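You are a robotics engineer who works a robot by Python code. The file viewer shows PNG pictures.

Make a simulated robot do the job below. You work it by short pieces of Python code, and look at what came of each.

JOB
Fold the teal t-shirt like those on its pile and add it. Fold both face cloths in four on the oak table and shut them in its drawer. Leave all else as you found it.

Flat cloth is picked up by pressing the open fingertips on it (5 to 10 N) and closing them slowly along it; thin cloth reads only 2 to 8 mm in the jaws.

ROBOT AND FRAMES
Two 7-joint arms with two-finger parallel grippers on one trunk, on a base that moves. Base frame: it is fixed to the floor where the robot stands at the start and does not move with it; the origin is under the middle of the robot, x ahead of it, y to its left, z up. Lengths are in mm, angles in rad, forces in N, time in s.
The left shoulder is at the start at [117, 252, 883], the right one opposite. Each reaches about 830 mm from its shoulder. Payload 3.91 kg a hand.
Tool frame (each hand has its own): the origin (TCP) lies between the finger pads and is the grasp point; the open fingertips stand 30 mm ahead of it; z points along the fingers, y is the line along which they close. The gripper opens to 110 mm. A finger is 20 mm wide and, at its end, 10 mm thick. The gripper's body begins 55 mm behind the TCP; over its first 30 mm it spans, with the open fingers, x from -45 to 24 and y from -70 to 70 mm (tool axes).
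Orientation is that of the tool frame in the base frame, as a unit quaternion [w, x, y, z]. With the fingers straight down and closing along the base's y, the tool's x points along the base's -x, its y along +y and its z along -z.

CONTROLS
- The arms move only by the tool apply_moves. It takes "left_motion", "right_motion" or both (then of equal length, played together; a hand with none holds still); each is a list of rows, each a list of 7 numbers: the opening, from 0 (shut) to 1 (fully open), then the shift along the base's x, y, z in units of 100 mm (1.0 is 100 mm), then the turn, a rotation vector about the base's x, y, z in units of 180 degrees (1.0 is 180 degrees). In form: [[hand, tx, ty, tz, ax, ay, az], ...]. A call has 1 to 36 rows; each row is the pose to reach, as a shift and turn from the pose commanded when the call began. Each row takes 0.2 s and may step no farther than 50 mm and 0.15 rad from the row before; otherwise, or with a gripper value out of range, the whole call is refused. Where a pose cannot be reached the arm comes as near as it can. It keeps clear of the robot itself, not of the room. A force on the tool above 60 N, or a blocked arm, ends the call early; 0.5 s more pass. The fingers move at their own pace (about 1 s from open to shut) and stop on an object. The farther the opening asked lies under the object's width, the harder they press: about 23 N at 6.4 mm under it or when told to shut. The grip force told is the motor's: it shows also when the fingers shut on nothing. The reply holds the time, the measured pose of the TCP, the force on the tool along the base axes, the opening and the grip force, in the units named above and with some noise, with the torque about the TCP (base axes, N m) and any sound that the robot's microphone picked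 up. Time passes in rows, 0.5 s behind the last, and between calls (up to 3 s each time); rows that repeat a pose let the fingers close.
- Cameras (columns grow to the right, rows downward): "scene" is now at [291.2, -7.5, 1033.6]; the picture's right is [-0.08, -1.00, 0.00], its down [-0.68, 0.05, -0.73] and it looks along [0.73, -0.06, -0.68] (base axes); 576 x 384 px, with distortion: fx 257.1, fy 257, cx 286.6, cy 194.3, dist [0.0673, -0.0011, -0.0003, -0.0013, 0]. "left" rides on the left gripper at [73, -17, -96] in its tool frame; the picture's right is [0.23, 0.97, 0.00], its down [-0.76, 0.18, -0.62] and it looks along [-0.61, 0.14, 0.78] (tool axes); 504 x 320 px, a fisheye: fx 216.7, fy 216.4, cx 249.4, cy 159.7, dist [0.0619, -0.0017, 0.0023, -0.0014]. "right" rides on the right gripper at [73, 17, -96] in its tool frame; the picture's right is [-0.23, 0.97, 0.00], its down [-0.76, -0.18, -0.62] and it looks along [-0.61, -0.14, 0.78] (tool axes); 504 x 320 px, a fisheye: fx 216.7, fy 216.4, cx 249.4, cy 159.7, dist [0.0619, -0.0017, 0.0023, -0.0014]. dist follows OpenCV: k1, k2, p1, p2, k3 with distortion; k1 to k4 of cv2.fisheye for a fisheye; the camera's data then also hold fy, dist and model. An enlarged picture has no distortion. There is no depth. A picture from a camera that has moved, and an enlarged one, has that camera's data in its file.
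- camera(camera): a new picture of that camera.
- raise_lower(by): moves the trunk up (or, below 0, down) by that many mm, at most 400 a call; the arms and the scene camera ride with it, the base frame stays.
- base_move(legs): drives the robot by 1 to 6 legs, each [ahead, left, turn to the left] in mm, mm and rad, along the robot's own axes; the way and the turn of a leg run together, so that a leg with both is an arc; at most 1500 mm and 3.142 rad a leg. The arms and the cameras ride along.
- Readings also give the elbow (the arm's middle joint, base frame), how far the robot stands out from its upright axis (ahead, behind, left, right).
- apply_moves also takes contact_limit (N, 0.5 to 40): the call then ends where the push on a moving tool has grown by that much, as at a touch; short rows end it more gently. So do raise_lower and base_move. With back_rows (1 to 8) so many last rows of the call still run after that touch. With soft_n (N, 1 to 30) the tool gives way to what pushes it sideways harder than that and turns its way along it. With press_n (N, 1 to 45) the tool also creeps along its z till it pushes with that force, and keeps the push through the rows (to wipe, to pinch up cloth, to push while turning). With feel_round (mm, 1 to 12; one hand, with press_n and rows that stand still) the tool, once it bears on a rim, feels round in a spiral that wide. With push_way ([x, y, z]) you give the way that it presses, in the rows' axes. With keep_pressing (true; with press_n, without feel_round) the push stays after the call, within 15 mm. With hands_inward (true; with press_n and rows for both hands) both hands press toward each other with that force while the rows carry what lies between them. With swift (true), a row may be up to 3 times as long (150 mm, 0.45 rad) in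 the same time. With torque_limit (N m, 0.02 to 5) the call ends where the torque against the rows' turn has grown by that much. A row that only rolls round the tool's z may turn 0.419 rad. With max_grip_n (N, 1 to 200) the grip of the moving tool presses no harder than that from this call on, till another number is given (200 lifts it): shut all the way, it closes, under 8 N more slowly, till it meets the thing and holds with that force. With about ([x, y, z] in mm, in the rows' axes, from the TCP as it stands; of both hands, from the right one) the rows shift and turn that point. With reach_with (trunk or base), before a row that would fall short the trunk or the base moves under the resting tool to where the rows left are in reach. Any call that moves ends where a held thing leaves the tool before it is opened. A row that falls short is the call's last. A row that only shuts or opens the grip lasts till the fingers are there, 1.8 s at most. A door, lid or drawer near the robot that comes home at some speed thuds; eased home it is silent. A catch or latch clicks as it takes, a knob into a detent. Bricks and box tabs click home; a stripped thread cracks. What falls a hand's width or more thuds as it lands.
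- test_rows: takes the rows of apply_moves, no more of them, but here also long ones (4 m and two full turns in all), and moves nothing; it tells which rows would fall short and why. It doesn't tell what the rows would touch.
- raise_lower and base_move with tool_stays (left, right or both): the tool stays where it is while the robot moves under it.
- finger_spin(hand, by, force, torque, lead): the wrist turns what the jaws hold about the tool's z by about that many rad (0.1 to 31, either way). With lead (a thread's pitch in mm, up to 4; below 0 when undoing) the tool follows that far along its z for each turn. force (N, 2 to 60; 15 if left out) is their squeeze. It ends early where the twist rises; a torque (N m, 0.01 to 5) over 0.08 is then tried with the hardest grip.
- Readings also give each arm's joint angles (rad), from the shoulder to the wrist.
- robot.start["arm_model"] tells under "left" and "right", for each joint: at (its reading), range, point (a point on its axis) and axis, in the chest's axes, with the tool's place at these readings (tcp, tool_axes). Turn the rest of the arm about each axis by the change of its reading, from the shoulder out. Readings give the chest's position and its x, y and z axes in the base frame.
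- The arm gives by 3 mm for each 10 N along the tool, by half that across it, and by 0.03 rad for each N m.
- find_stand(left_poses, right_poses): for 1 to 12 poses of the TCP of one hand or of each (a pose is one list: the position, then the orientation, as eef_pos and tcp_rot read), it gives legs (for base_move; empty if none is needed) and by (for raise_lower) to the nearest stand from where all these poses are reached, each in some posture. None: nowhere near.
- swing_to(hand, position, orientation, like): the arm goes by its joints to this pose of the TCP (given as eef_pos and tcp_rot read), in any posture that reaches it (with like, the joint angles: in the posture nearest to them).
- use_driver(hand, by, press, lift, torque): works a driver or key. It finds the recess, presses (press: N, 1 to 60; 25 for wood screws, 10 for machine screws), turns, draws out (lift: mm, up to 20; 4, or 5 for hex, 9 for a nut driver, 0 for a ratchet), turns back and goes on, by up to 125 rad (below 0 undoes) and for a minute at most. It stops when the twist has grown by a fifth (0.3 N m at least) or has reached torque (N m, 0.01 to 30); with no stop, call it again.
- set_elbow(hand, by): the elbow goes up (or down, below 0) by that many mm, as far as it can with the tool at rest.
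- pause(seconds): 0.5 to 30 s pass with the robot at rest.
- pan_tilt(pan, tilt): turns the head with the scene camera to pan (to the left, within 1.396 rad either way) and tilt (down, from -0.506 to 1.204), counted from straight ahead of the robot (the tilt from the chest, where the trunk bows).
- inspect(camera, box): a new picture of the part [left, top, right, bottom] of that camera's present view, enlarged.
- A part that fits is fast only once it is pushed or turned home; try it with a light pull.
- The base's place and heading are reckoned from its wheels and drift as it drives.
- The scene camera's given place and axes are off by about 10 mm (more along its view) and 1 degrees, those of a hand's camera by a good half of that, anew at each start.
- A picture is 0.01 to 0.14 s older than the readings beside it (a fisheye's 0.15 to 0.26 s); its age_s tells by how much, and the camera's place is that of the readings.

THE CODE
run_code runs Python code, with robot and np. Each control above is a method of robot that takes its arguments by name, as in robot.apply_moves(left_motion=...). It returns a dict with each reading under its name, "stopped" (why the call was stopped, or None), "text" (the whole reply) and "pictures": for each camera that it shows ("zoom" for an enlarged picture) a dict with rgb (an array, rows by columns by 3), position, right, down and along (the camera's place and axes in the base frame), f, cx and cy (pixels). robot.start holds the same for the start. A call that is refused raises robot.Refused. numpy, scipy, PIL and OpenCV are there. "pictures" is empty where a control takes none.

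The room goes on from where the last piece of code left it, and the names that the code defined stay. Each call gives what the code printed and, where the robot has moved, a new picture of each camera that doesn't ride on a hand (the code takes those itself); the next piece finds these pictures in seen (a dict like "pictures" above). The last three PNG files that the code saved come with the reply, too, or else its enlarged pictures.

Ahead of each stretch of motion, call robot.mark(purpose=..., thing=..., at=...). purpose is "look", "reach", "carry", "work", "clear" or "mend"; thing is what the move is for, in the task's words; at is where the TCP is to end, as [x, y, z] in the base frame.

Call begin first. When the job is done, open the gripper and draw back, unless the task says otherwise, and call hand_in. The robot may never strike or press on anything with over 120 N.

Request:
begin()

```text
The code runs in /workdir/runs/start0.
time: 0.0
left_eef_pos: [483.0, 355.0, 936.1]
left_tcp_rot: [-0.003, -0.004, 1.0, 0.0]
left_contact_force: [0.0, 0.0, 0.0]
left_ft_torque: [0.0, 0.0, 0.0]
left_width: 110.0
left_grasp_force: 0.0
left_joint angles: [2.897, 1.072, -1.581, 1.77, -1.161, 2.009, -2.344]
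left_elbow: [270.9, 530.0, 986.1]
right_eef_pos: [584.1, -121.9, 862.1]
right_tcp_rot: [-0.001, -0.003, 1.0, -0.003]
right_contact_force: [0.0, 0.0, 0.0]
right_ft_torque: [0.0, 0.0, 0.0]
right_width: 110.0
right_grasp_force: 0.0
right_joint angles: [2.662, 0.447, -1.585, 1.477, 1.878, -1.744, 1.047]
right_elbow: [409.8, -369.0, 992.0]
trunk travel left (down, up): [-147.0, 367.0]
robot x, y, heading: [2.1, 1.8, 0.001]
stands out: [640.0, 320.0, 600.0, 440.0]
chest position: [102.1, 0.0, 896.6]
chest axes: [[0.7416, 0.0, -0.6708], [0.0, 1.0, 0.0], [0.6708, 0.0, 0.7416]]
head pan, tilt: [-0.08, 0.752]
at 0 s; pictures: scene
```

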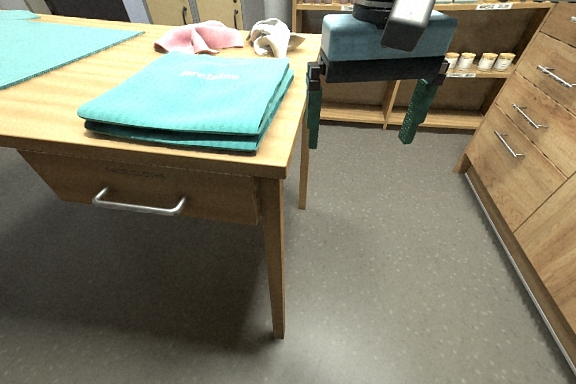

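```python
import json
from PIL import Image
print(robot.start.keys())
for k,v in robot.start.items():
    if k not in('pictures','text'): print(k, v)
p=robot.start['pictures']['scene']
print({k:v for k,v in p.items() if k!='rgb'})
def save(pic,name,s=2):
    im=Image.fromarray(pic['rgb']); im=im.resize((im.width*s,im.height*s),Image.LANCZOS); im.save(name)
r=robot.camera(camera='left'); save(r['pictures']['left'],'l.png')
print({k:v for k,v in r['pictures']['left'].items() if k!='rgb'})
r=robot.camera(camera='right'); save(r['pictures']['right'],'r.png')
save(p,'s.png')
```

```text
dict_keys(['stopped', 'text', 'time', 'left_eef_pos', 'left_tcp_rot', 'left_contact_force', 'left_ft_torque', 'left_width', 'left_grasp_force', 'left_joint angles', 'left_elbow', 'right_eef_pos', 'right_tcp_rot', 'right_contact_force', 'right_ft_torque', 'right_width', 'right_grasp_force', 'right_joint angles', 'right_elbow', 'trunk travel left (down, up)', 'robot x, y, heading', 'stands out', 'chest position', 'chest axes', 'head pan, tilt', 'pictures', 'arm_model'])
stopped None
time 0.0
left_eef_pos [483.0, 355.0, 936.1]
left_tcp_rot [-0.003, -0.004, 1.0, 0.0]
left_contact_force [0.0, 0.0, 0.0]
left_ft_torque [0.0, 0.0, 0.0]
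left_width 110.0
left_grasp_force 0.0
left_joint angles [2.897, 1.072, -1.581, 1.77, -1.161, 2.009, -2.344]
left_elbow [270.9, 530.0, 986.1]
right_eef_pos [584.1, -121.9, 862.1]
right_tcp_rot [-0.001, -0.003, 1.0, -0.003]
right_contact_force [0.0, 0.0, 0.0]
right_ft_torque [0.0, 0.0, 0.0]
right_width 110.0
right_grasp_force 0.0
right_joint angles [2.662, 0.447, -1.585, 1.477, 1.878, -1.744, 1.047]
right_elbow [409.8, -369.0, 992.0]
trunk travel left (down, up) [-147.0, 367.0]
robot x, y, heading [2.1, 1.8, 0.001]
stands out [640.0, 320.0, 600.0, 440.0]
chest position [102.1, 0.0, 896.6]
chest axes [[0.7416, 0.0, -0.6708], [0.0, 1.0, 0.0], [0.6708, 0.0, 0.7416]]
head pan, tilt [-0.08, 0.752]
arm_model {'left': {'at': [2.89812, 1.07093, -1.58074, 1.76924, -1.15977, 2.00835, -2.3438], 'range': [[-1.15192, 2.96706], [-0.40143, 2.56563], [-2.56563, 2.56563], [0.03491, 2.51327], [-2.86234, 2.86234], [-2.00713, 2.00713], [-3.00197, 3.00197]], 'point': [[20.0, 182.0, 0.0], [20.0, 252.0, 0.0], [31.5, 339.6, 46.4], [65.1, 529.7, 180.3], [88.9, 489.5, 271.8], [129.4, 355.2, 426.6], [166.0, 355.1, 385.5]], 'axis': [[0.0, -1.0, 0.0], [-0.9705, 0.0, 0.2411], [-0.1156, -0.8777, -0.4651], [0.9683, 0.0048, -0.2496], [-0.1942, 0.6429, -0.7409], [0.5307, 0.7041, 0.4719], [-0.665, 0.0008, 0.7468]], 'slides': [False, False, False, False, False, False, False], 'tcp': [255.8, 355.0, 284.7], 'tool_axes': [[-0.7468, -0.0081, -0.665], [-0.0055, 1.0, -0.006], [0.665, -0.0008, -0.7468]]}, 'right': {'at': [2.6618, 0.44698, -1.58389, 1.47655, 1.8778, -1.74376, 1.04807], 'range': [[-1.15192, 2.96706], [-0.40143, 2.56563], [-2.56563, 2.56563], [0.03491, 2.51327], [-2.86234, 2.86234], [-2.00713, 2.00713], [-3.00197, 3.00197]], 'point': [[20.0, -182.0, 0.0], [20.0, -252.0, 0.0], [61.6, -295.2, 79.9], [164.8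, -368.8, 277.5], [201.2, -300.0, 344.7], [253.3, -121.0, 438.9], [290.1, -121.3, 398.1]], 'axis': [[0.0, -1.0, 0.0], [0.8871, 0.0, -0.4615], [0.4162, -0.4323, 0.8], [-0.8844, 0.0119, 0.4665], [0.2494, 0.857, 0.451], [0.6433, -0.4947, 0.5843], [0.6701, -0.0052, -0.7422]], 'slides': [False, False, False, False, False, False, False], 'tcp': [380.6, -122.0, 297.9], 'tool_axes': [[-0.7422, -0.0053, -0.6701], [-0.0005, 1.0, -0.0074], [0.6701, -0.0052, -0.7422]]}}
{'position': array([ 291.2,   -7.5, 1033.6]), 'right': array([-0.0797, -0.9968,  0.    ]), 'down': array([-0.6813,  0.0545, -0.7299]), 'along': array([ 0.7276, -0.0582, -0.6835]), 'f': 257.1, 'cx': 286.6, 'cy': 194.3, 'fy': 257.0, 'dist': array([ 0.0673, -0.0011, -0.0003, -0.0013,  0.    ]), 'model': 'radial', 'age_s': 0.04}
{'position': array([ 411. ,  338.4, 1031.6]), 'right': array([-2.349e-01,  9.720e-01,  5.000e-04]), 'down': array([0.7644, 0.1844, 0.6178]), 'along': array([ 0.6004,  0.1455, -0.7864]), 'f': 216.7, 'cx': 249.4, 'cy': 159.7, 'fy': 216.4, 'dist': array([ 0.0619, -0.0017,  0.0023, -0.0014]), 'model': 'fisheye', 'age_s': 0.219}
at 0 s; pictures: l.png, r.png, s.png
```

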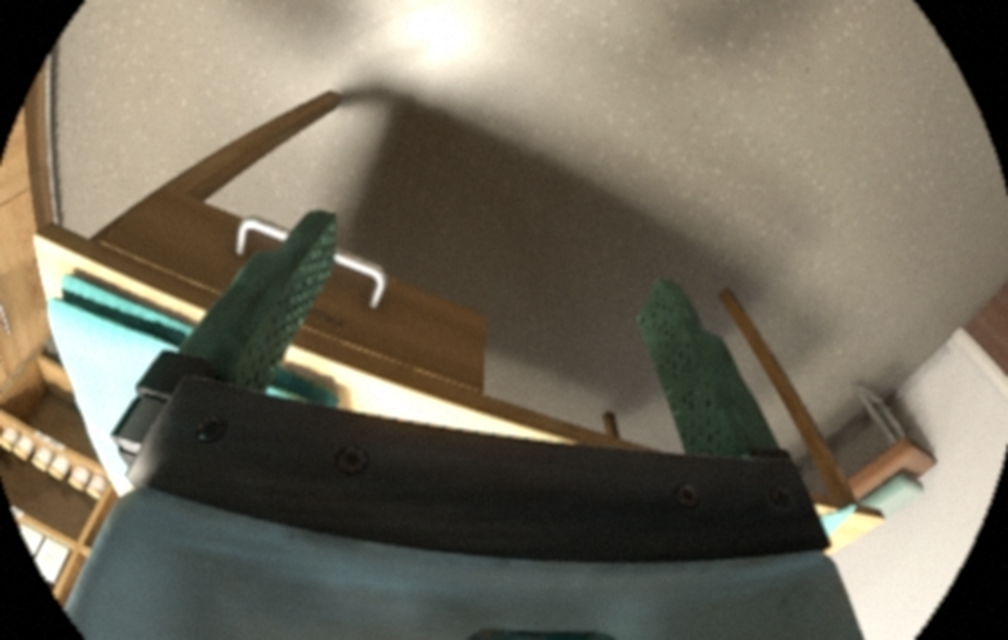

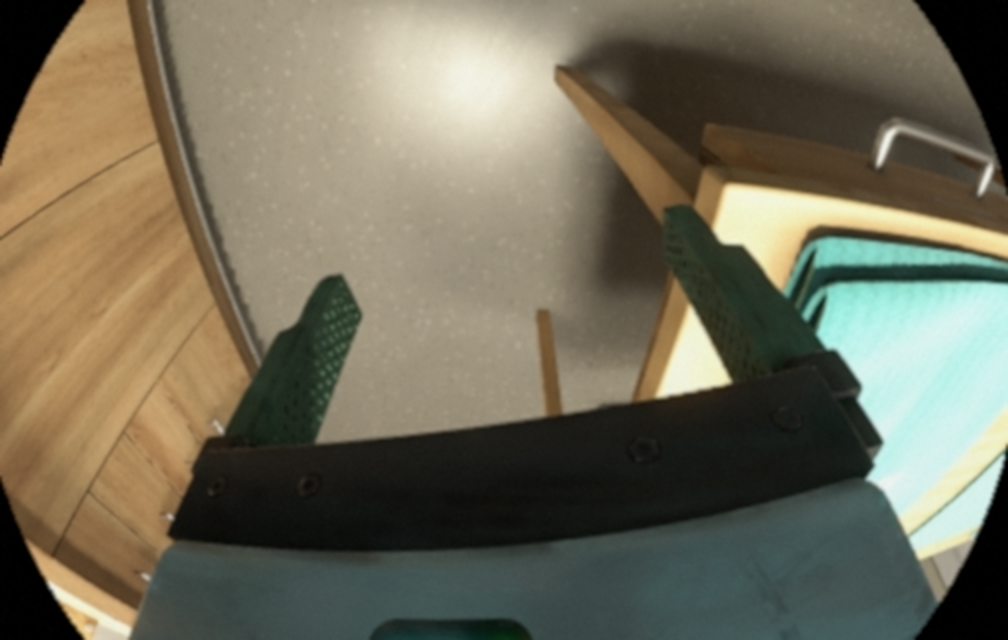

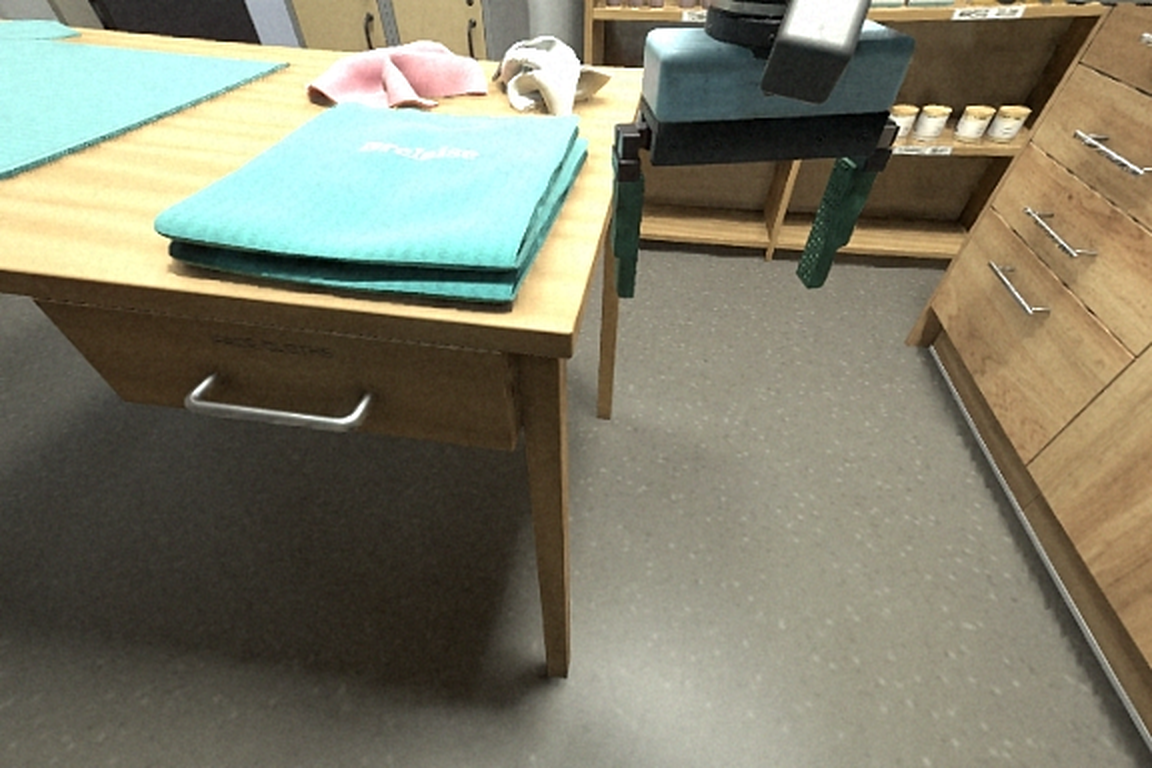

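```python
import cv2
def ray(p,u,v):
    K=np.array([[p['f'],0,p['cx']],[0,p.get('fy',p['f']),p['cy']],[0,0,1.]])
    pt=np.array([[[u,v]]],float)
    if p.get('model')=='fisheye':
        x,y=cv2.fisheye.undistortPoints(pt,K,np.array(p['dist'],float))[0,0]
    elif p.get('dist') is not None:
        x,y=cv2.undistortPoints(pt,K,np.array(p['dist'],float))[0,0]
    else:
        x,y=(u-p['cx'])/p['f'],(v-p['cy'])/p['f']
    d=np.array(p['along'])+x*np.array(p['right'])+y*np.array(p['down'])
    return d/np.linalg.norm(d)
def hit(p,u,v,z):
    d=ray(p,u,v);o=np.array(p['position']);return o+d*(z-o[2])/d[2]
def proj(p,P):
    P=np.atleast_2d(np.array(P,float))-np.array(p['position'])
    X=P@np.array(p['right']);Y=P@np.array(p['down']);Z=P@np.array(p['along'])
    d=p.get('dist')
    if p.get('model')=='fisheye':
        r=np.hypot(X,Y);th=np.arctan2(r,Z)
        td=th*(1+d[0]*th**2+d[1]*th**4+d[2]*th**6+d[3]*th**8)
        x=X/np.maximum(r,1e-9)*td;y=Y/np.maximum(r,1e-9)*td
    else:
        Zs=np.where(Z>1,Z,np.nan)
        x=X/Zs;y=Y/Zs
        if d is not None:
            r2=x*x+y*y;k=1+d[0]*r2+d[1]*r2**2+d[4]*r2**3
            x,y=x*k+2*d[2]*x*y+d[3]*(r2+2*x*x),y*k+d[2]*(r2+2*y*y)+2*d[3]*x*y
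    return np.stack([p['f']*x+p['cx'],p.get('fy',p['f'])*y+p['cy']],1)
def tri(obs):
    A=np.zeros((3,3));b=np.zeros(3)
    for p,u,v in obs:
        d=ray(p,u,v);M=np.eye(3)-np.outer(d,d);A+=M;b+=M@np.array(p['position'])
    X=np.linalg.solve(A,b)
    return X,[np.round(proj(p,X)[0]-[u,v],1) for p,u,v in obs]
np.set_printoptions(precision=1,suppress=True)
s0=robot.start['pictures']['scene']
print('foot',hit(s0,279,338,0),hit(s0,302,208,0))
for z in (720,750,780,800): print(z,hit(s0,286,167,z),hit(s0,0,135,z),hit(s0,320,35,z))
robot.mark(purpose='look',thing='teal t-shirt',at=[483,355,936])
r=robot.pan_tilt(pan=0.65,tilt=0.55)
print(r['text'])
```

```text
foot [631.   -7.3   0. ] [1273.5 -172.     0. ]
720 [705.2 -39.4 720. ] [859.7 564.  720. ] [1751.9 -289.4  720. ]
750 [665.6 -36.4 750. ] [805.3 509.4 750. ] [1612.2 -262.4  750. ]
780 [626.  -33.3 780. ] [750.9 454.7 780. ] [1472.4 -235.4  780. ]
800 [599.6 -31.3 800. ] [714.7 418.2 800. ] [1379.3 -217.5  800. ]
time: 1.5
left_eef_pos: [483.0, 355.0, 936.1]
left_tcp_rot: [-0.003, -0.004, 1.0, 0.0]
left_contact_force: [-0.1, -0.1, 0.0]
left_ft_torque: [0.0, 0.0, 0.0]
left_width: 110.0
left_grasp_force: 0.1
left_joint angles: [2.897, 1.072, -1.581, 1.77, -1.161, 2.009, -2.344]
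left_elbow: [270.9, 530.0, 986.1]
right_eef_pos: [584.1, -121.9, 862.1]
right_tcp_rot: [-0.001, -0.003, 1.0, -0.003]
right_contact_force: [0.0, 0.0, 0.0]
right_ft_torque: [0.0, 0.0, 0.0]
right_width: 110.0
right_grasp_force: 0.0
right_joint angles: [2.662, 0.447, -1.585, 1.477, 1.878, -1.744, 1.047]
right_elbow: [410.8, -369.0, 992.0]
trunk travel left (down, up): [-147.0, 367.0]
robot x, y, heading: [2.1, 1.8, 0.001]
stands out: [640.0, 320.0, 600.0, 440.0]
chest position: [102.1, 0.0, 896.6]
chest axes: [[0.7416, 0.0, -0.6708], [0.0, 1.0, 0.0], [0.6708, 0.0, 0.7416]]
head pan, tilt: [0.649, 0.55]
at 1 s; pictures: scene
```

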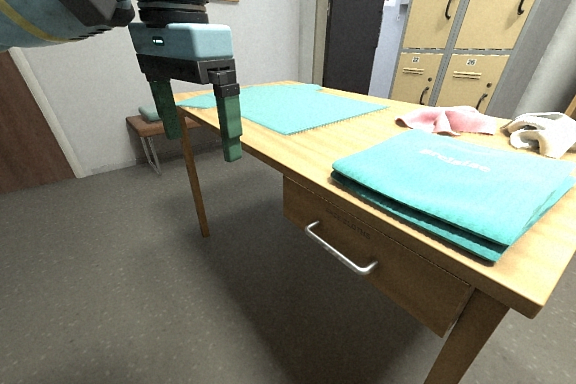

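```python
s1=seen['scene']
robot.mark(purpose='look',thing='teal t-shirt',at=[483,355,1286])
r=robot.raise_lower(by=350)
print(r['text'])
```

```text
time: 6.4
left_eef_pos: [483.8, 355.3, 1282.2]
left_tcp_rot: [-0.008, -0.003, 1.0, -0.001]
left_contact_force: [-0.4, 0.1, -0.5]
left_ft_torque: [-0.01, -0.06, -0.01]
left_width: 110.0
left_grasp_force: 0.0
left_joint angles: [2.171, 0.857, -1.487, 1.384, -1.358, 2.005, -2.546]
left_elbow: [238.9, 484.0, 1339.9]
right_eef_pos: [585.0, -122.1, 1208.2]
right_tcp_rot: [-0.004, -0.004, 1.0, -0.003]
right_contact_force: [-0.6, 0.2, -0.9]
right_ft_torque: [-0.04, -0.06, -0.01]
right_width: 110.0
right_grasp_force: 0.1
right_joint angles: [1.847, 0.166, -1.115, 0.89, 1.325, -1.99, 0.684]
right_elbow: [349.0, -279.8, 1283.1]
trunk travel left (down, up): [-497.0, 17.0]
robot x, y, heading: [2.1, 1.8, 0.001]
stands out: [640.0, 280.0, 550.0, 360.0]
chest position: [-1.5, -0.1, 1248.1]
chest axes: [[0.9802, -0.0001, -0.198], [0.0001, 1.0, 0.0001], [0.198, -0.0001, 0.9802]]
head pan, tilt: [0.649, 0.55]
at 6 s; pictures: scene
```

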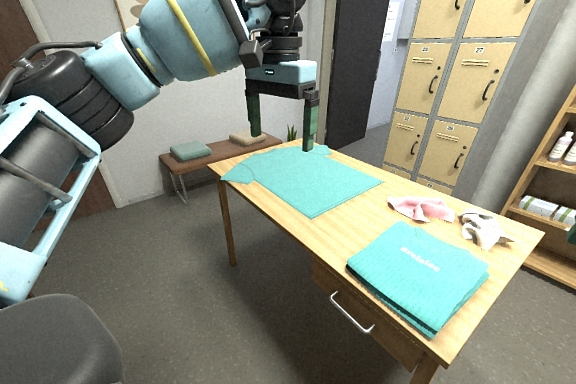

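```python
s2=seen['scene']
print({k:v for k,v in s2.items() if k!='rgb'})
save(s2,'s.png',2)
z1=robot.inspect(camera='scene',box=[200,110,400,243])['pictures']['zoom']
z2=robot.inspect(camera='scene',box=[320,180,560,380])['pictures']['zoom']
print({k:v for k,v in z1.items() if k!='rgb'},z1['rgb'].shape)
save(z1,'z1.png',1);save(z2,'z2.png',1)
```

```text
{'position': array([ 116. ,   62. , 1441.6]), 'right': array([ 0.6, -0.8,  0. ]), 'down': array([-0.4, -0.3, -0.9]), 'along': array([ 0.7,  0.5, -0.5]), 'f': 257.1, 'cx': 286.6, 'cy': 194.3, 'fy': 257.0, 'dist': array([ 0.1, -0. , -0. , -0. ,  0. ]), 'model': 'radial', 'age_s': 0.045}
{'position': array([ 116. ,   62. , 1441.6]), 'right': array([ 0.6, -0.8,  0. ]), 'down': array([-0.4, -0.3, -0.9]), 'along': array([ 0.7,  0.5, -0.5]), 'f': 745.8, 'cx': 249.7, 'cy': 242.9, 'age_s': 0.045} (384, 576, 3)
at 6 s; pictures: s.png, z1.png, z2.png
```

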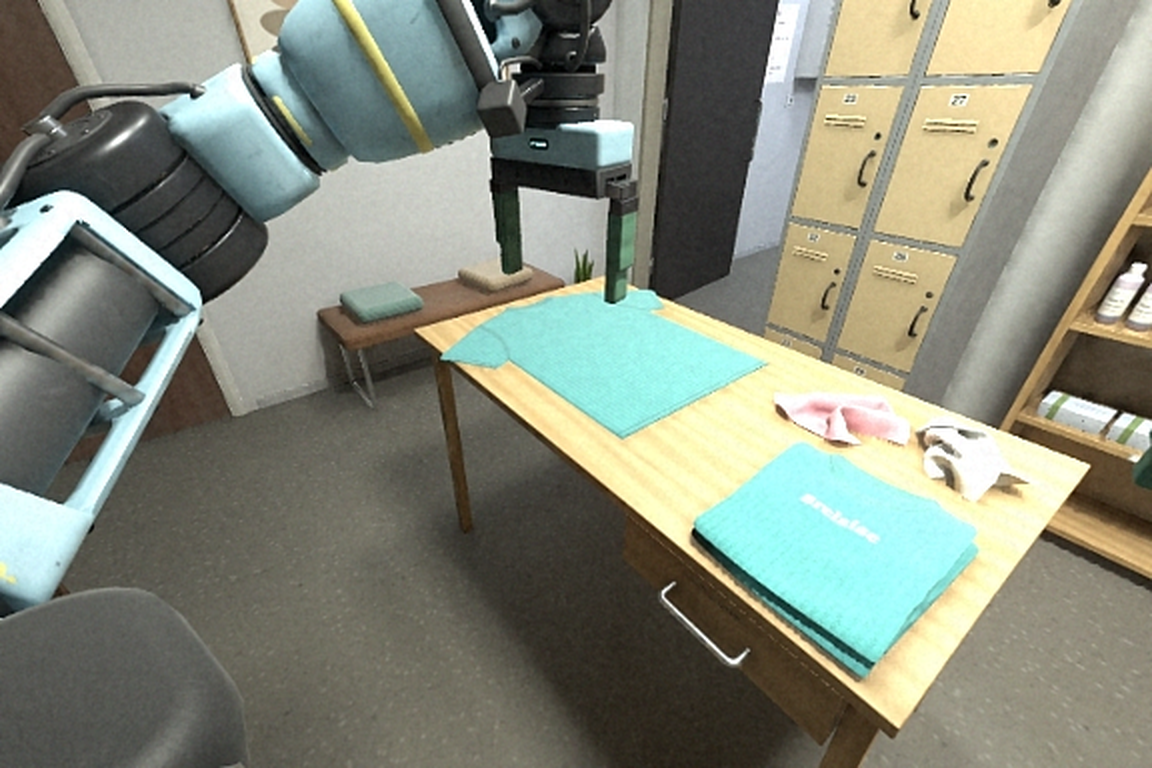

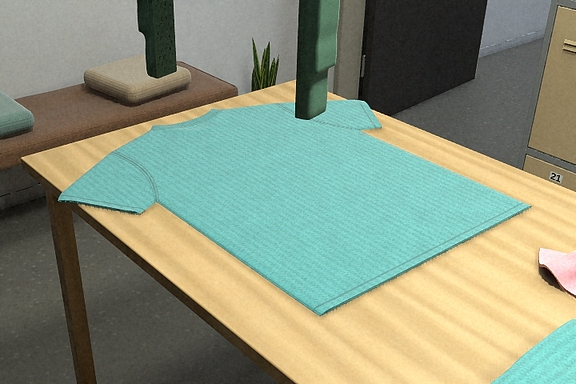

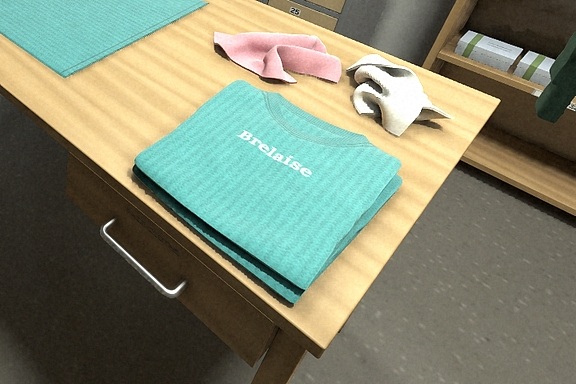

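```python
np.set_printoptions(precision=3,suppress=True)
print(tri([(s0,286,166.5),(s1,541,305),(s2,447.5,364)]))
print(tri([(s0,321,35),(s2,544.5,233)]))
print(tri([(s0,144,32),(s1,388,106),(s2,383.5,182)]))
print(tri([(s1,286,135),(s2,311.5,218.5)]))
def top(p,z,x0,x1,y0,y1,res=2.0,name=None,grid=100,marks=None):
    xs=np.arange(x1,x0,-res);ys=np.arange(y1,y0,-res)
    X,Y=np.meshgrid(xs,ys,indexing='ij')
    uv=proj(p,np.stack([X.ravel(),Y.ravel(),np.full(X.size,z)],1))
    uv=np.nan_to_num(uv,nan=-10).astype(np.float32).reshape(X.shape+(2,))
    im=cv2.remap(p['rgb'],uv[...,0],uv[...,1],cv2.INTER_CUBIC)
    im=np.ascontiguousarray(im)
    if grid:
        ov=im.copy()
        for x in range(int(np.ceil(x0/grid))*grid,int(x1)+1,grid):
            r_=int(round((x1-x)/res));cv2.line(ov,(0,r_),(im.shape[1],r_),(0,0,255),1)
        for y in range(int(np.ceil(y0/grid))*grid,int(y1)+1,grid):
            c=int(round((y1-y)/res));cv2.line(ov,(c,0),(c,im.shape[0]),(0,0,255),1)
        im=cv2.addWeighted(ov,0.3,im,0.7,0)
        for x in range(int(np.ceil(x0/grid))*grid,int(x1)+1,grid):
            r_=int(round((x1-x)/res));cv2.putText(im,str(x),(2,r_-2),0,0.4,(255,0,0),1)
        for y in range(int(np.ceil(y0/grid))*grid,int(y1)+1,grid):
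            c=int(round((y1-y)/res));cv2.putText(im,str(y),(c+2,12),0,0.4,(255,0,0),1)
    for m in (marks or []):
        cv2.circle(im,(int(round((y1-m[1])/res)),int(round((x1-m[0])/res))),4,(255,0,0),1)
    if name: Image.fromarray(im).save(name)
    return im
top(s2,790,450,1550,-350,1750,2,'t.png');
```

```text
(array([568.672, -30.875, 822.958]), [array([1.5, 0.7]), array([-1.6, -3.4]), array([-0.4,  0.6])])
(array([1253.813, -203.207,  827.474]), [array([ 2.1, -0.3]), array([-2.8, -0.7])])
(array([1287.898,  359.812,  829.611]), [array([ 0.5, -0.2]), array([ 0.5, -0.1]), array([-0.7,  0.1])])
(array([835.635, 484.537, 819.52 ]), [array([ 0.5, -0.2]), array([-0.3,  0.1])])
at 6 s; pictures: t.png
```

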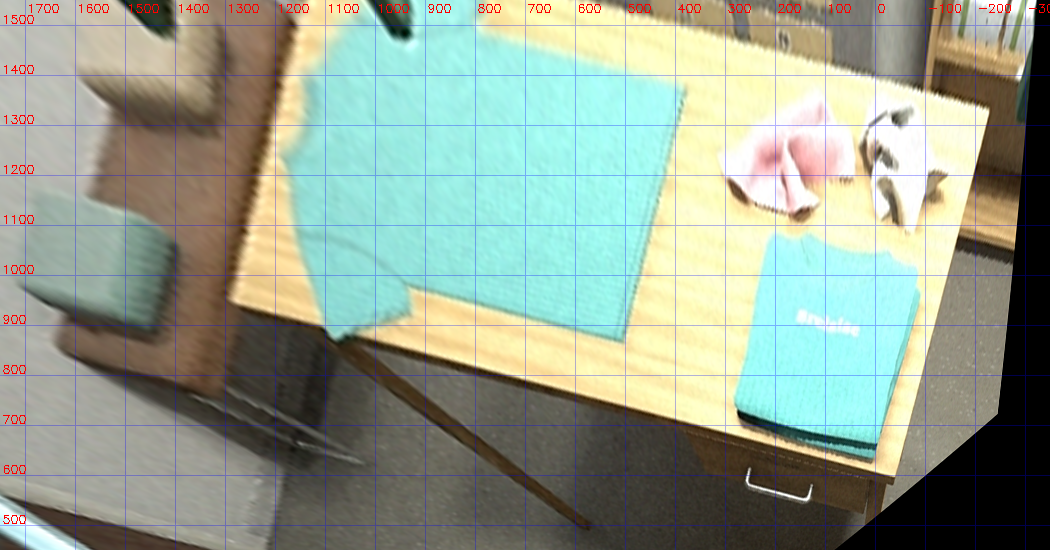

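```python
ZT=822
np.set_printoptions(precision=1,suppress=True)
C={'nr':hit(z2,325,347,ZT),'fr':hit(z2,500,99,ZT),'nl':hit(z1,21,158,ZT),'fl':hit(s2,301,138,ZT)}
print(C)
d=C['nl']-C['nr'];print(np.linalg.norm(d),np.arctan2(-d[0],d[1]))
d=C['fr']-C['nr'];print(np.linalg.norm(d),np.arctan2(d[1],d[0]))
S={'hemN':(321,312),'hemF':(531,205),'pitN':(155,201),'slvN_in':(140,212),'slvN_out':(58,199),'shN':(113,152),'neckN':(153,126),'neckF':(217,110),'shF':(290,103),'slvF_out':(362,101),'slvF_in':(383,126),'pitF':(358,130)}
for k,v in S.items(): print(k,hit(z1,*v,ZT+4))
top(s2,ZT,450,1650,-350,1450,1.6,'t.png');
z3=robot.inspect(camera='scene',box=[340,210,500,345])['pictures']['zoom'];save(z3,'z3.png',2)
z4=robot.inspect(camera='scene',box=[380,175,520,268])['pictures']['zoom'];save(z4,'z4.png',2)
```

```text
{'nr': array([575.9, -35.1, 822. ]), 'fr': array([1271.4, -214.1,  822. ]), 'nl': array([ 904.1, 1220.8,  822. ]), 'fl': array([1596.8, 1056.7,  822. ])}
1298.0408800180385 -0.2555978084687474
718.1521205157195 -0.2518697802362645
hemN [830.8 481.7 826. ]
hemF [1308.8  359.   826. ]
pitN [927.7 884.8 826. ]
slvN_in [883.6 878.  826. ]
slvN_out [ 830.6 1024.9  826. ]
shN [1026.5 1091.5  826. ]
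neckN [1170.4 1120.   826. ]
neckF [1323.5 1069.9  826. ]
shF [1457.3  964.9  826. ]
slvF_out [1567.5  840.7  826. ]
slvF_in [1465.7  731.2  826. ]
pitF [1414.8  762.5  826. ]
at 6 s; pictures: t.png, z3.png, z4.png
```

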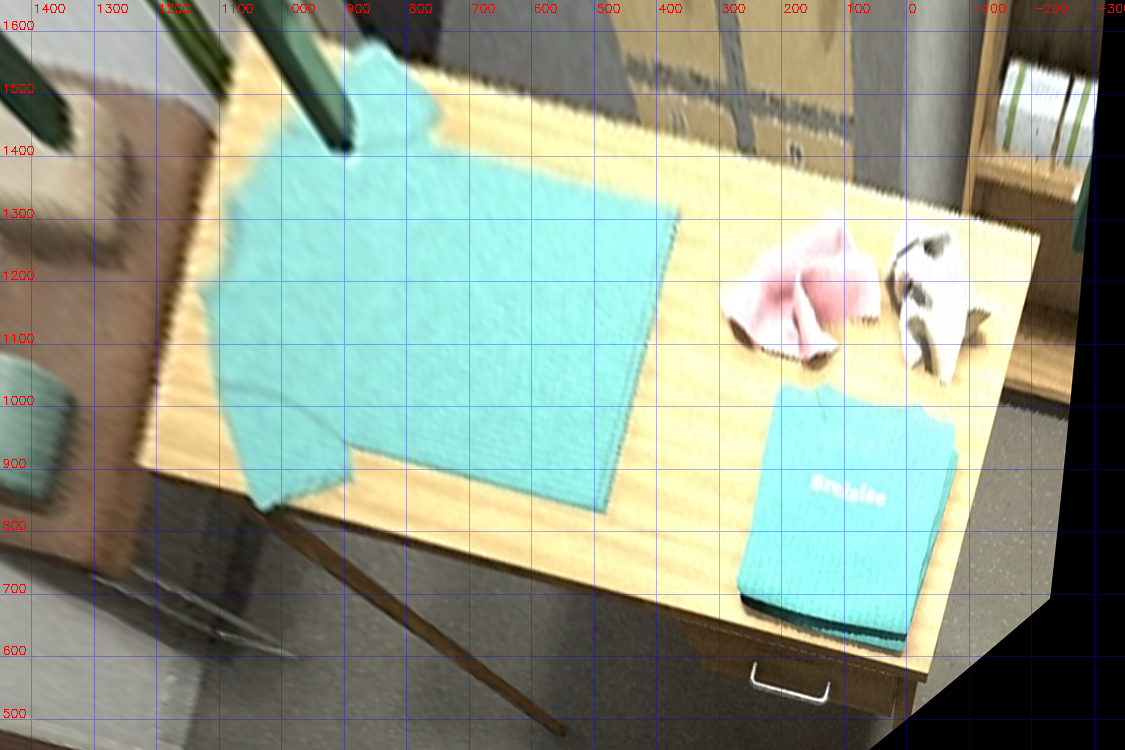

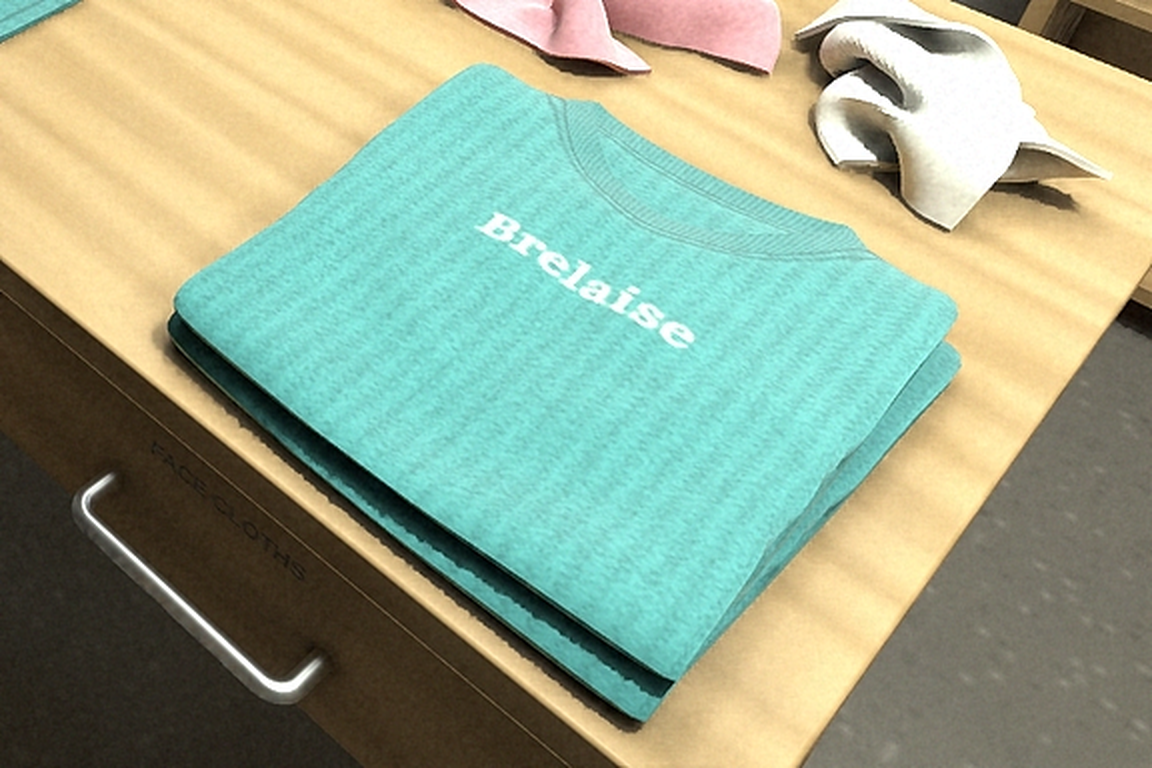

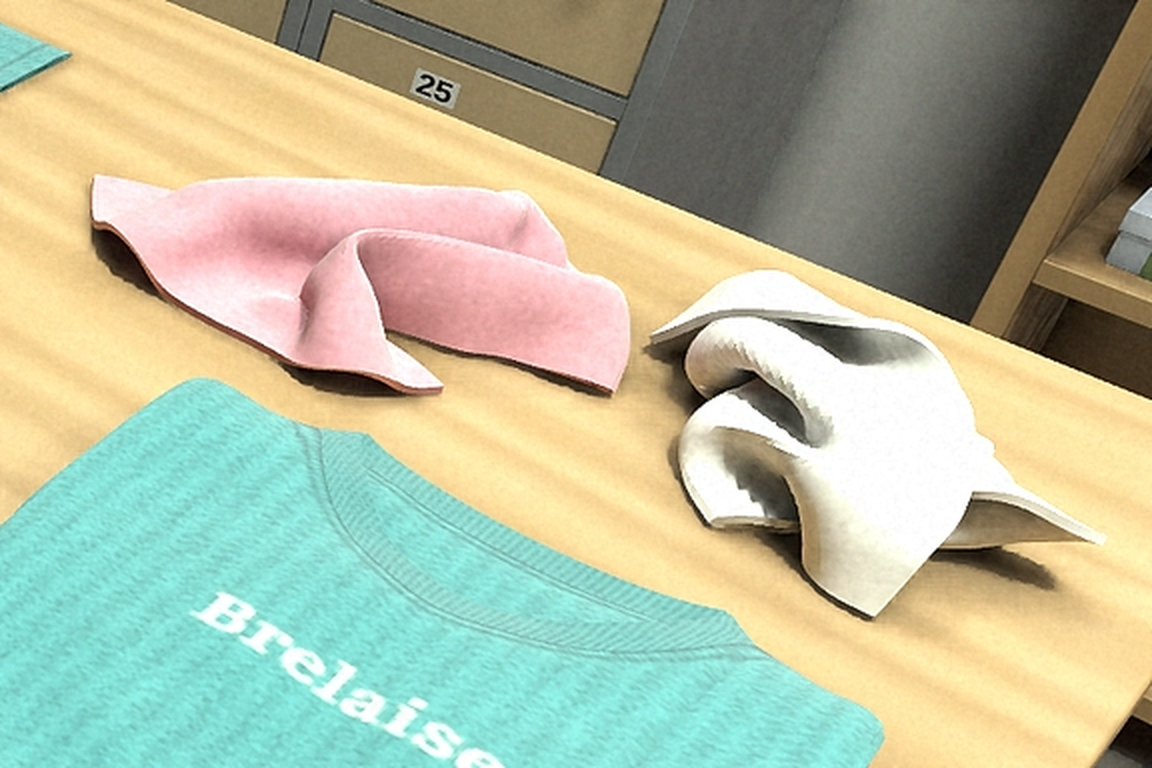

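```python
import time,datetime
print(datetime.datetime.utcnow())
robot.mark(purpose='look',thing='oak table',at=[484,355,1282])
r=robot.pan_tilt(pan=0.25,tilt=1.2)
s3=r['pictures']['scene']
print({k:v for k,v in s3.items() if k!='rgb'}, r['head pan, tilt'])
save(s3,'s.png',2)
```

```text
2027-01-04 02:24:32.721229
Traceback (most recent call last):
  File "code7", line 6, in <module>
    s3=r['pictures']['scene']
       ~~~~~~~~~~~~~^^^^^^^^^
KeyError: 'scene'
at 8 s; pictures: scene
```

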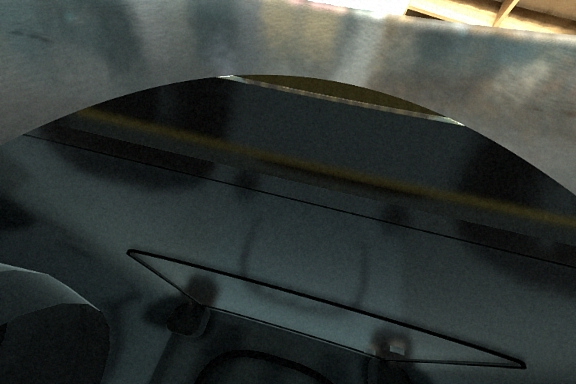

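```python
print({k:v for k,v in seen['scene'].items() if k!='rgb'})
r=robot.pan_tilt(pan=0.25,tilt=0.85)
print(r['head pan, tilt'])
```

```text
{'position': array([  93.6,   15.1, 1386.6]), 'right': array([ 0.2, -1. ,  0. ]), 'down': array([-0.9, -0.2, -0.4]), 'along': array([ 0.4,  0.1, -0.9]), 'f': 257.1, 'cx': 286.6, 'cy': 194.3, 'fy': 257.0, 'dist': array([ 0.1, -0. , -0. , -0. ,  0. ]), 'model': 'radial', 'age_s': 0.038}
[0.25, 0.848]
at 9 s; pictures: scene
```

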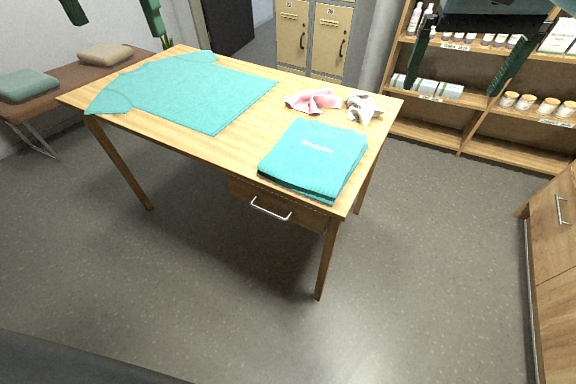

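```python
s4=seen['scene']
print({k:v for k,v in s4.items() if k!='rgb'})
for u in (100,288,450,570): print(u,hit(s4,u,383,0),hit(s4,u,383,250))
top(s4,0,-100,3000,-1500,2500,4,'t.png',grid=500);
TH=-0.254
U=np.array([np.cos(TH),np.sin(TH),0]);V=np.array([-np.sin(TH),np.cos(TH),0]);O=np.array([575.9,-35.1,0])
def W(u,v,z=0): return O+u*U+v*V+np.array([0,0,z])
def T(P): P=np.array(P,float)-O;return np.array([P@U,P@V,P[2]])
for n,px in dict(legNR=(317,300),legNL=(150,210),legFR=(355,214),benchfoot=(56,158),shelf=(460,155),shelfL=(385,135),cab=(516,214),cab2=(535,380)).items(): print(n,T(hit(s4,*px,0)))
```

```text
{'position': array([ 119.6,   21.7, 1413.1]), 'right': array([ 0.2, -1. ,  0. ]), 'down': array([-0.7, -0.2, -0.7]), 'along': array([ 0.6,  0.2, -0.8]), 'f': 257.1, 'cx': 286.6, 'cy': 194.3, 'fy': 257.0, 'dist': array([ 0.1, -0. , -0. , -0. ,  0. ]), 'model': 'radial', 'age_s': 0.032}
100 [ 85.1 835.8   0. ] [ 91.2 691.8 250. ]
288 [264.3  51.4   0. ] [238.7  46.1 250. ]
450 [ 449.2 -621.6    0. ] [ 390.9 -507.8  250. ]
570 [  593.3 -1090.5     0. ] [ 509.5 -893.7  250. ]
legNR [54.4 35.6  0. ]
legNL [  60.4 1286.9    0. ]
legFR [702.4  43.8   0. ]
benchfoot [  92.3 2317.3    0. ]
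shelf [1695.  -499.2    0. ]
shelfL [1690.5  103.6    0. ]
cab [1210.  -866.1    0. ]
cab2 [ 220.  -899.6    0. ]
at 9 s; pictures: t.png
```

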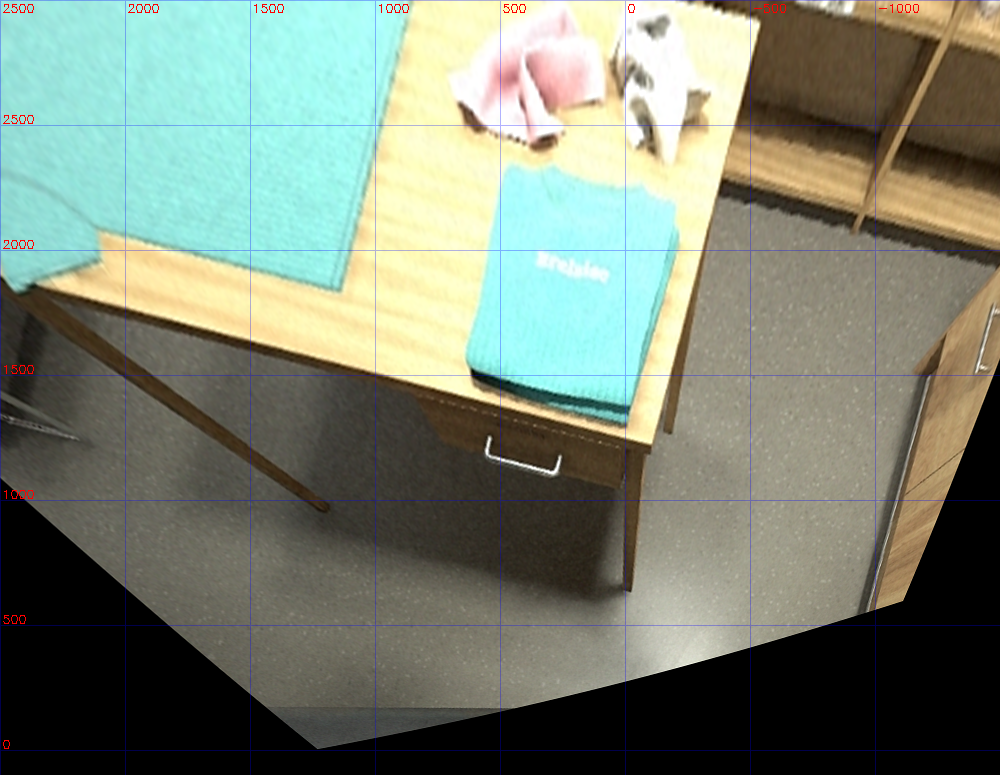

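```python
from scipy.spatial.transform import Rotation as Ro, Slerp
from scipy.optimize import least_squares
AM=robot.start['arm_model']
def fk_chest(h,q):
    m=AM[h];R=np.eye(3);t=np.zeros(3);pts=[]
    for i in range(7):
        a=np.array(m['axis'][i],float);a/=np.linalg.norm(a);p=np.array(m['point'][i],float)
        pts.append(R@p+t)
        Ri=Ro.from_rotvec(a*(q[i]-m['at'][i])).as_matrix()
        t=R@(p-Ri@p)+t;R=R@Ri
    return R@np.array(m['tcp'])+t,R@np.array(m['tool_axes']).T,pts
st=r
def fk(h,q,cp,ca):
    p,R,pts=fk_chest(h,q);A=np.array(ca).T
    return A@p+cp,A@R,[A@x+cp for x in pts]
for h in('left','right'):
    p,R,pts=fk(h,st[h+'_joint angles'],np.array(st['chest position']),st['chest axes'])
    print(p,st[h+'_eef_pos'],R,np.array(pts),sep='\n')
def q2R(q): return Ro.from_quat([q[1],q[2],q[3],q[0]]).as_matrix()
def R2q(R): x,y,z,w=Ro.from_matrix(R).as_quat();return [float(w),float(x),float(y),float(z)]
Z=np.array([0,0,1.])
def ori(yaw=0,pitch=0,roll=0):
    # yaw 0: fingers down, closing along table v, camera on robot side. yaw about z; pitch>0: fingers point away (+u); roll>0: fingers point to +v
    R0=np.stack([-U,V,-Z],1)
    return Ro.from_rotvec(U*np.radians(roll)).as_matrix()@Ro.from_rotvec(-V*np.radians(pitch)).as_matrix()@Ro.from_rotvec(Z*np.radians(yaw)).as_matrix()@R0
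print(ori(0,30)[:,2]@U,ori(0,0,30)[:,2]@V)
for uu in (300,450,600):
  for yw in (0,90):
    f=robot.find_stand(left_poses=[list(W(uu,1080,852))+R2q(ori(-yw))],right_poses=[list(W(uu,600,852))+R2q(ori(yw))])
    print(uu,yw,{k:v for k,v in f.items() if k not in('pictures',)})
```

```text
[ 483.2  355.  1285.3]
[482.9, 355.3, 1285.3]
[[-1. -0. -0.]
 [-0.  1. -0.]
 [ 0. -0. -1.]]
[[  18.1  182.  1244.4]
 [  18.1  252.  1244.4]
 [  78.1  327.5 1270.2]
 [ 238.1  484.  1341.7]
 [ 326.6  460.5 1388.2]
 [ 484.8  355.6 1475.4]
 [ 484.3  355.4 1420.3]]
[ 584.4 -121.9 1211.7]
[584.3, -121.9, 1211.6]
[[-1. -0. -0.]
 [-0.  1. -0.]
 [ 0. -0. -1.]]
[[  18.1 -182.  1244.4]
 [  18.1 -252.  1244.4]
 [ 116.3 -268.7 1252.3]
 [ 348.5 -281.1 1284.4]
 [ 438.4 -243.7 1317.5]
 [ 584.8 -120.8 1401.7]
 [ 584.7 -121.1 1346.7]]
0.5 0.5
300 0 {'stopped': None, 'text': 'legs: [[600.0, 525.0, 0.0]]\nby: -100.0', 'legs': [[600.0, 525.0, 0.0]], 'by': -100.0}
300 90 {'stopped': None, 'text': 'legs: [[600.0, 525.0, 0.0]]\nby: -100.0', 'legs': [[600.0, 525.0, 0.0]], 'by': -100.0}
450 0 {'stopped': None, 'text': 'legs: [[675.0, 600.0, 0.0], [0.0, 0.0, -0.262]]\nby: -100.0', 'legs': [[675.0, 600.0, 0.0], [0.0, 0.0, -0.262]], 'by': -100.0}
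450 90 {'stopped': None, 'text': 'legs: [[675.0, 600.0, 0.0], [0.0, 0.0, -0.262]]\nby: -100.0', 'legs': [[675.0, 600.0, 0.0], [0.0, 0.0, -0.262]], 'by': -100.0}
600 0 {'stopped': None, 'text': 'legs: [[750.0, 750.0, 0.0], [0.0, 0.0, -0.262]]\nby: -100.0', 'legs': [[750.0, 750.0, 0.0], [0.0, 0.0, -0.262]], 'by': -100.0}
600 90 {'stopped': None, 'text': 'legs: [[750.0, 750.0, 0.0], [0.0, 0.0, -0.262]]\nby: -100.0', 'legs': [[750.0, 750.0, 0.0], [0.0, 0.0, -0.262]], 'by': -100.0}
at 9 s; pictures: scene
```

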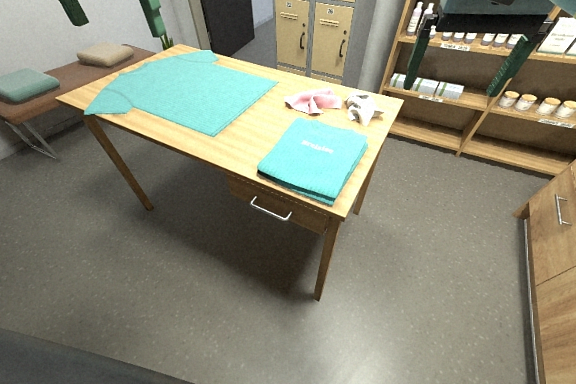

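```python
def leg_to(st,u,v,hd):
    x,y,h=st['robot x, y, heading'];g=W(u,v);th=TH+hd-h
    d=np.array([g[0]-x,g[1]-y]);c,s=np.cos(h),np.sin(h);d=np.array([c*d[0]+s*d[1],-s*d[0]+c*d[1]])
    if abs(th)>1e-4:
        M=np.array([[np.sin(th),-(1-np.cos(th))],[1-np.cos(th),np.sin(th)]])/th;d=np.linalg.solve(M,d)
    return [float(d[0]),float(d[1]),float(th)]
def show(r):
    global st
    if 'left_eef_pos' in r: st=r
    x,y,h=r['robot x, y, heading']
    print('t',r['time'],'stop',r['stopped'],'base',T([x,y,0])[:2],round(h-TH,3),'chest z',r['chest position'][2],'out',r['stands out'])
    for hh in('left','right'):
        print(' ',hh,T(r[hh+'_eef_pos']),'F',r[hh+'_contact_force'],'w',r[hh+'_width'],'g',r[hh+'_grasp_force'],'elb',T(r[hh+'_elbow']),'q',np.round(r[hh+'_joint angles'],2).tolist())
    known=('time','left_','right_','trunk','robot x','stands','chest','head')
    ex=[l for l in r['text'].split('\n') if not l.startswith(known)]
    if ex: print('  >>',ex)
robot.mark(purpose='reach',thing='teal t-shirt',at=list(W(60,1080,1160)))
r=robot.base_move(legs=[leg_to(st,-410,830,0)]);show(r)
r=robot.raise_lower(by=-100);show(r)
r=robot.pan_tilt(pan=0.0,tilt=0.85);show(r)
```

```text
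t 17.3 stop None base [-404.2  816.8] 0.001 chest z 1248.5 out [640.0, 280.0, 550.0, 360.0]
  left [  77.2 1170.3 1285.9] F [0.1, 0.3, -0.2] w 110.0 g 0.0 elb [-167.6 1298.7 1342.1] q [2.17, 0.86, -1.48, 1.39, -1.36, 2.01, -2.54]
  right [ 180.1  693.7 1212. ] F [-0.1, -0.3, 0.1] w 110.0 g 0.0 elb [ -55.   534.4 1285.1] q [1.85, 0.17, -1.11, 0.9, 1.33, -1.99, 0.69]
t 19.2 stop None base [-404.2  816.9] 0.001 chest z 1144.7 out [640.0, 290.0, 580.0, 400.0]
  left [  77.  1170.9 1186.6] F [0.0, 0.3, -0.5] w 110.0 g 0.0 elb [-153.3 1322.9 1238. ] q [2.53, 0.96, -1.53, 1.57, -1.26, 2.01, -2.44]
  right [ 179.6  694.4 1113.2] F [-0.1, -0.2, -0.3] w 110.0 g 0.1 elb [ -15.3  493.  1174.9] q [2.13, 0.3, -1.16, 1.2, 1.49, -2.01, 0.9]
t 20.3 stop None base [-404.2  817. ] 0.001 chest z 1144.7 out [640.0, 290.0, 580.0, 400.0]
  left [  77.1 1171.  1185.8] F [-0.1, 0.4, -0.1] w 110.0 g 0.1 elb [-153.3 1322.9 1238. ] q [2.53, 0.96, -1.53, 1.57, -1.26, 2.01, -2.44]
  right [ 179.8  694.4 1111.9] F [-0.2, 0.0, -0.1] w 110.0 g 0.0 elb [ -15.3  493.  1174.9] q [2.12, 0.3, -1.16, 1.2, 1.49, -2.01, 0.9]
at 20 s; pictures: scene
```

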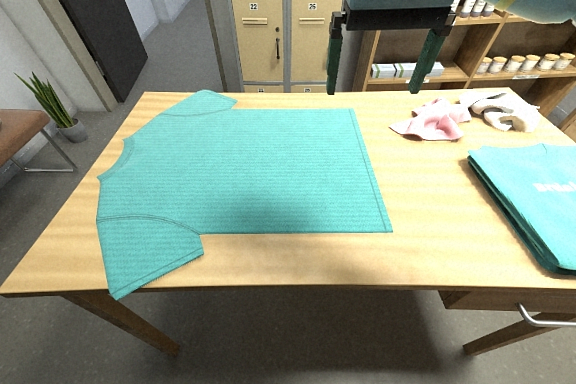

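```python
def topT(p,z,u0,u1,v0,v1,res=1.0,name=None,grid=100,marks=None):
    q=dict(p);q['position']=T(p['position'])
    for k in('right','down','along'): a=np.array(p[k]);q[k]=np.array([a@U,a@V,a[2]])
    return top(q,z,u0,u1,v0,v1,res,name,grid,marks)
s5=seen['scene']
print(st['chest position'],st['chest axes'],T(s5['position']))
topT(s5,ZT,-100,800,200,1400,1.0,'t.png');
l5=robot.camera(camera='left')['pictures']['left'];r5=robot.camera(camera='right')['pictures']['right']
a=topT(l5,ZT,-100,400,200,1400,1.0);b=topT(r5,ZT,-100,400,200,1400,1.0)
Image.fromarray(np.vstack([a,b])).save('t2.png')
Image.fromarray(np.hstack([l5['rgb'],r5['rgb']])).save('h.png')
```

```text
[434.0, 843.1, 1144.7] [[0.864, -0.2214, -0.4521], [0.2483, 0.9687, 0.0], [0.438, -0.1122, 0.8919]] [-201.5  815.1 1295.1]
at 20 s; pictures: t.png, t2.png, h.png
```

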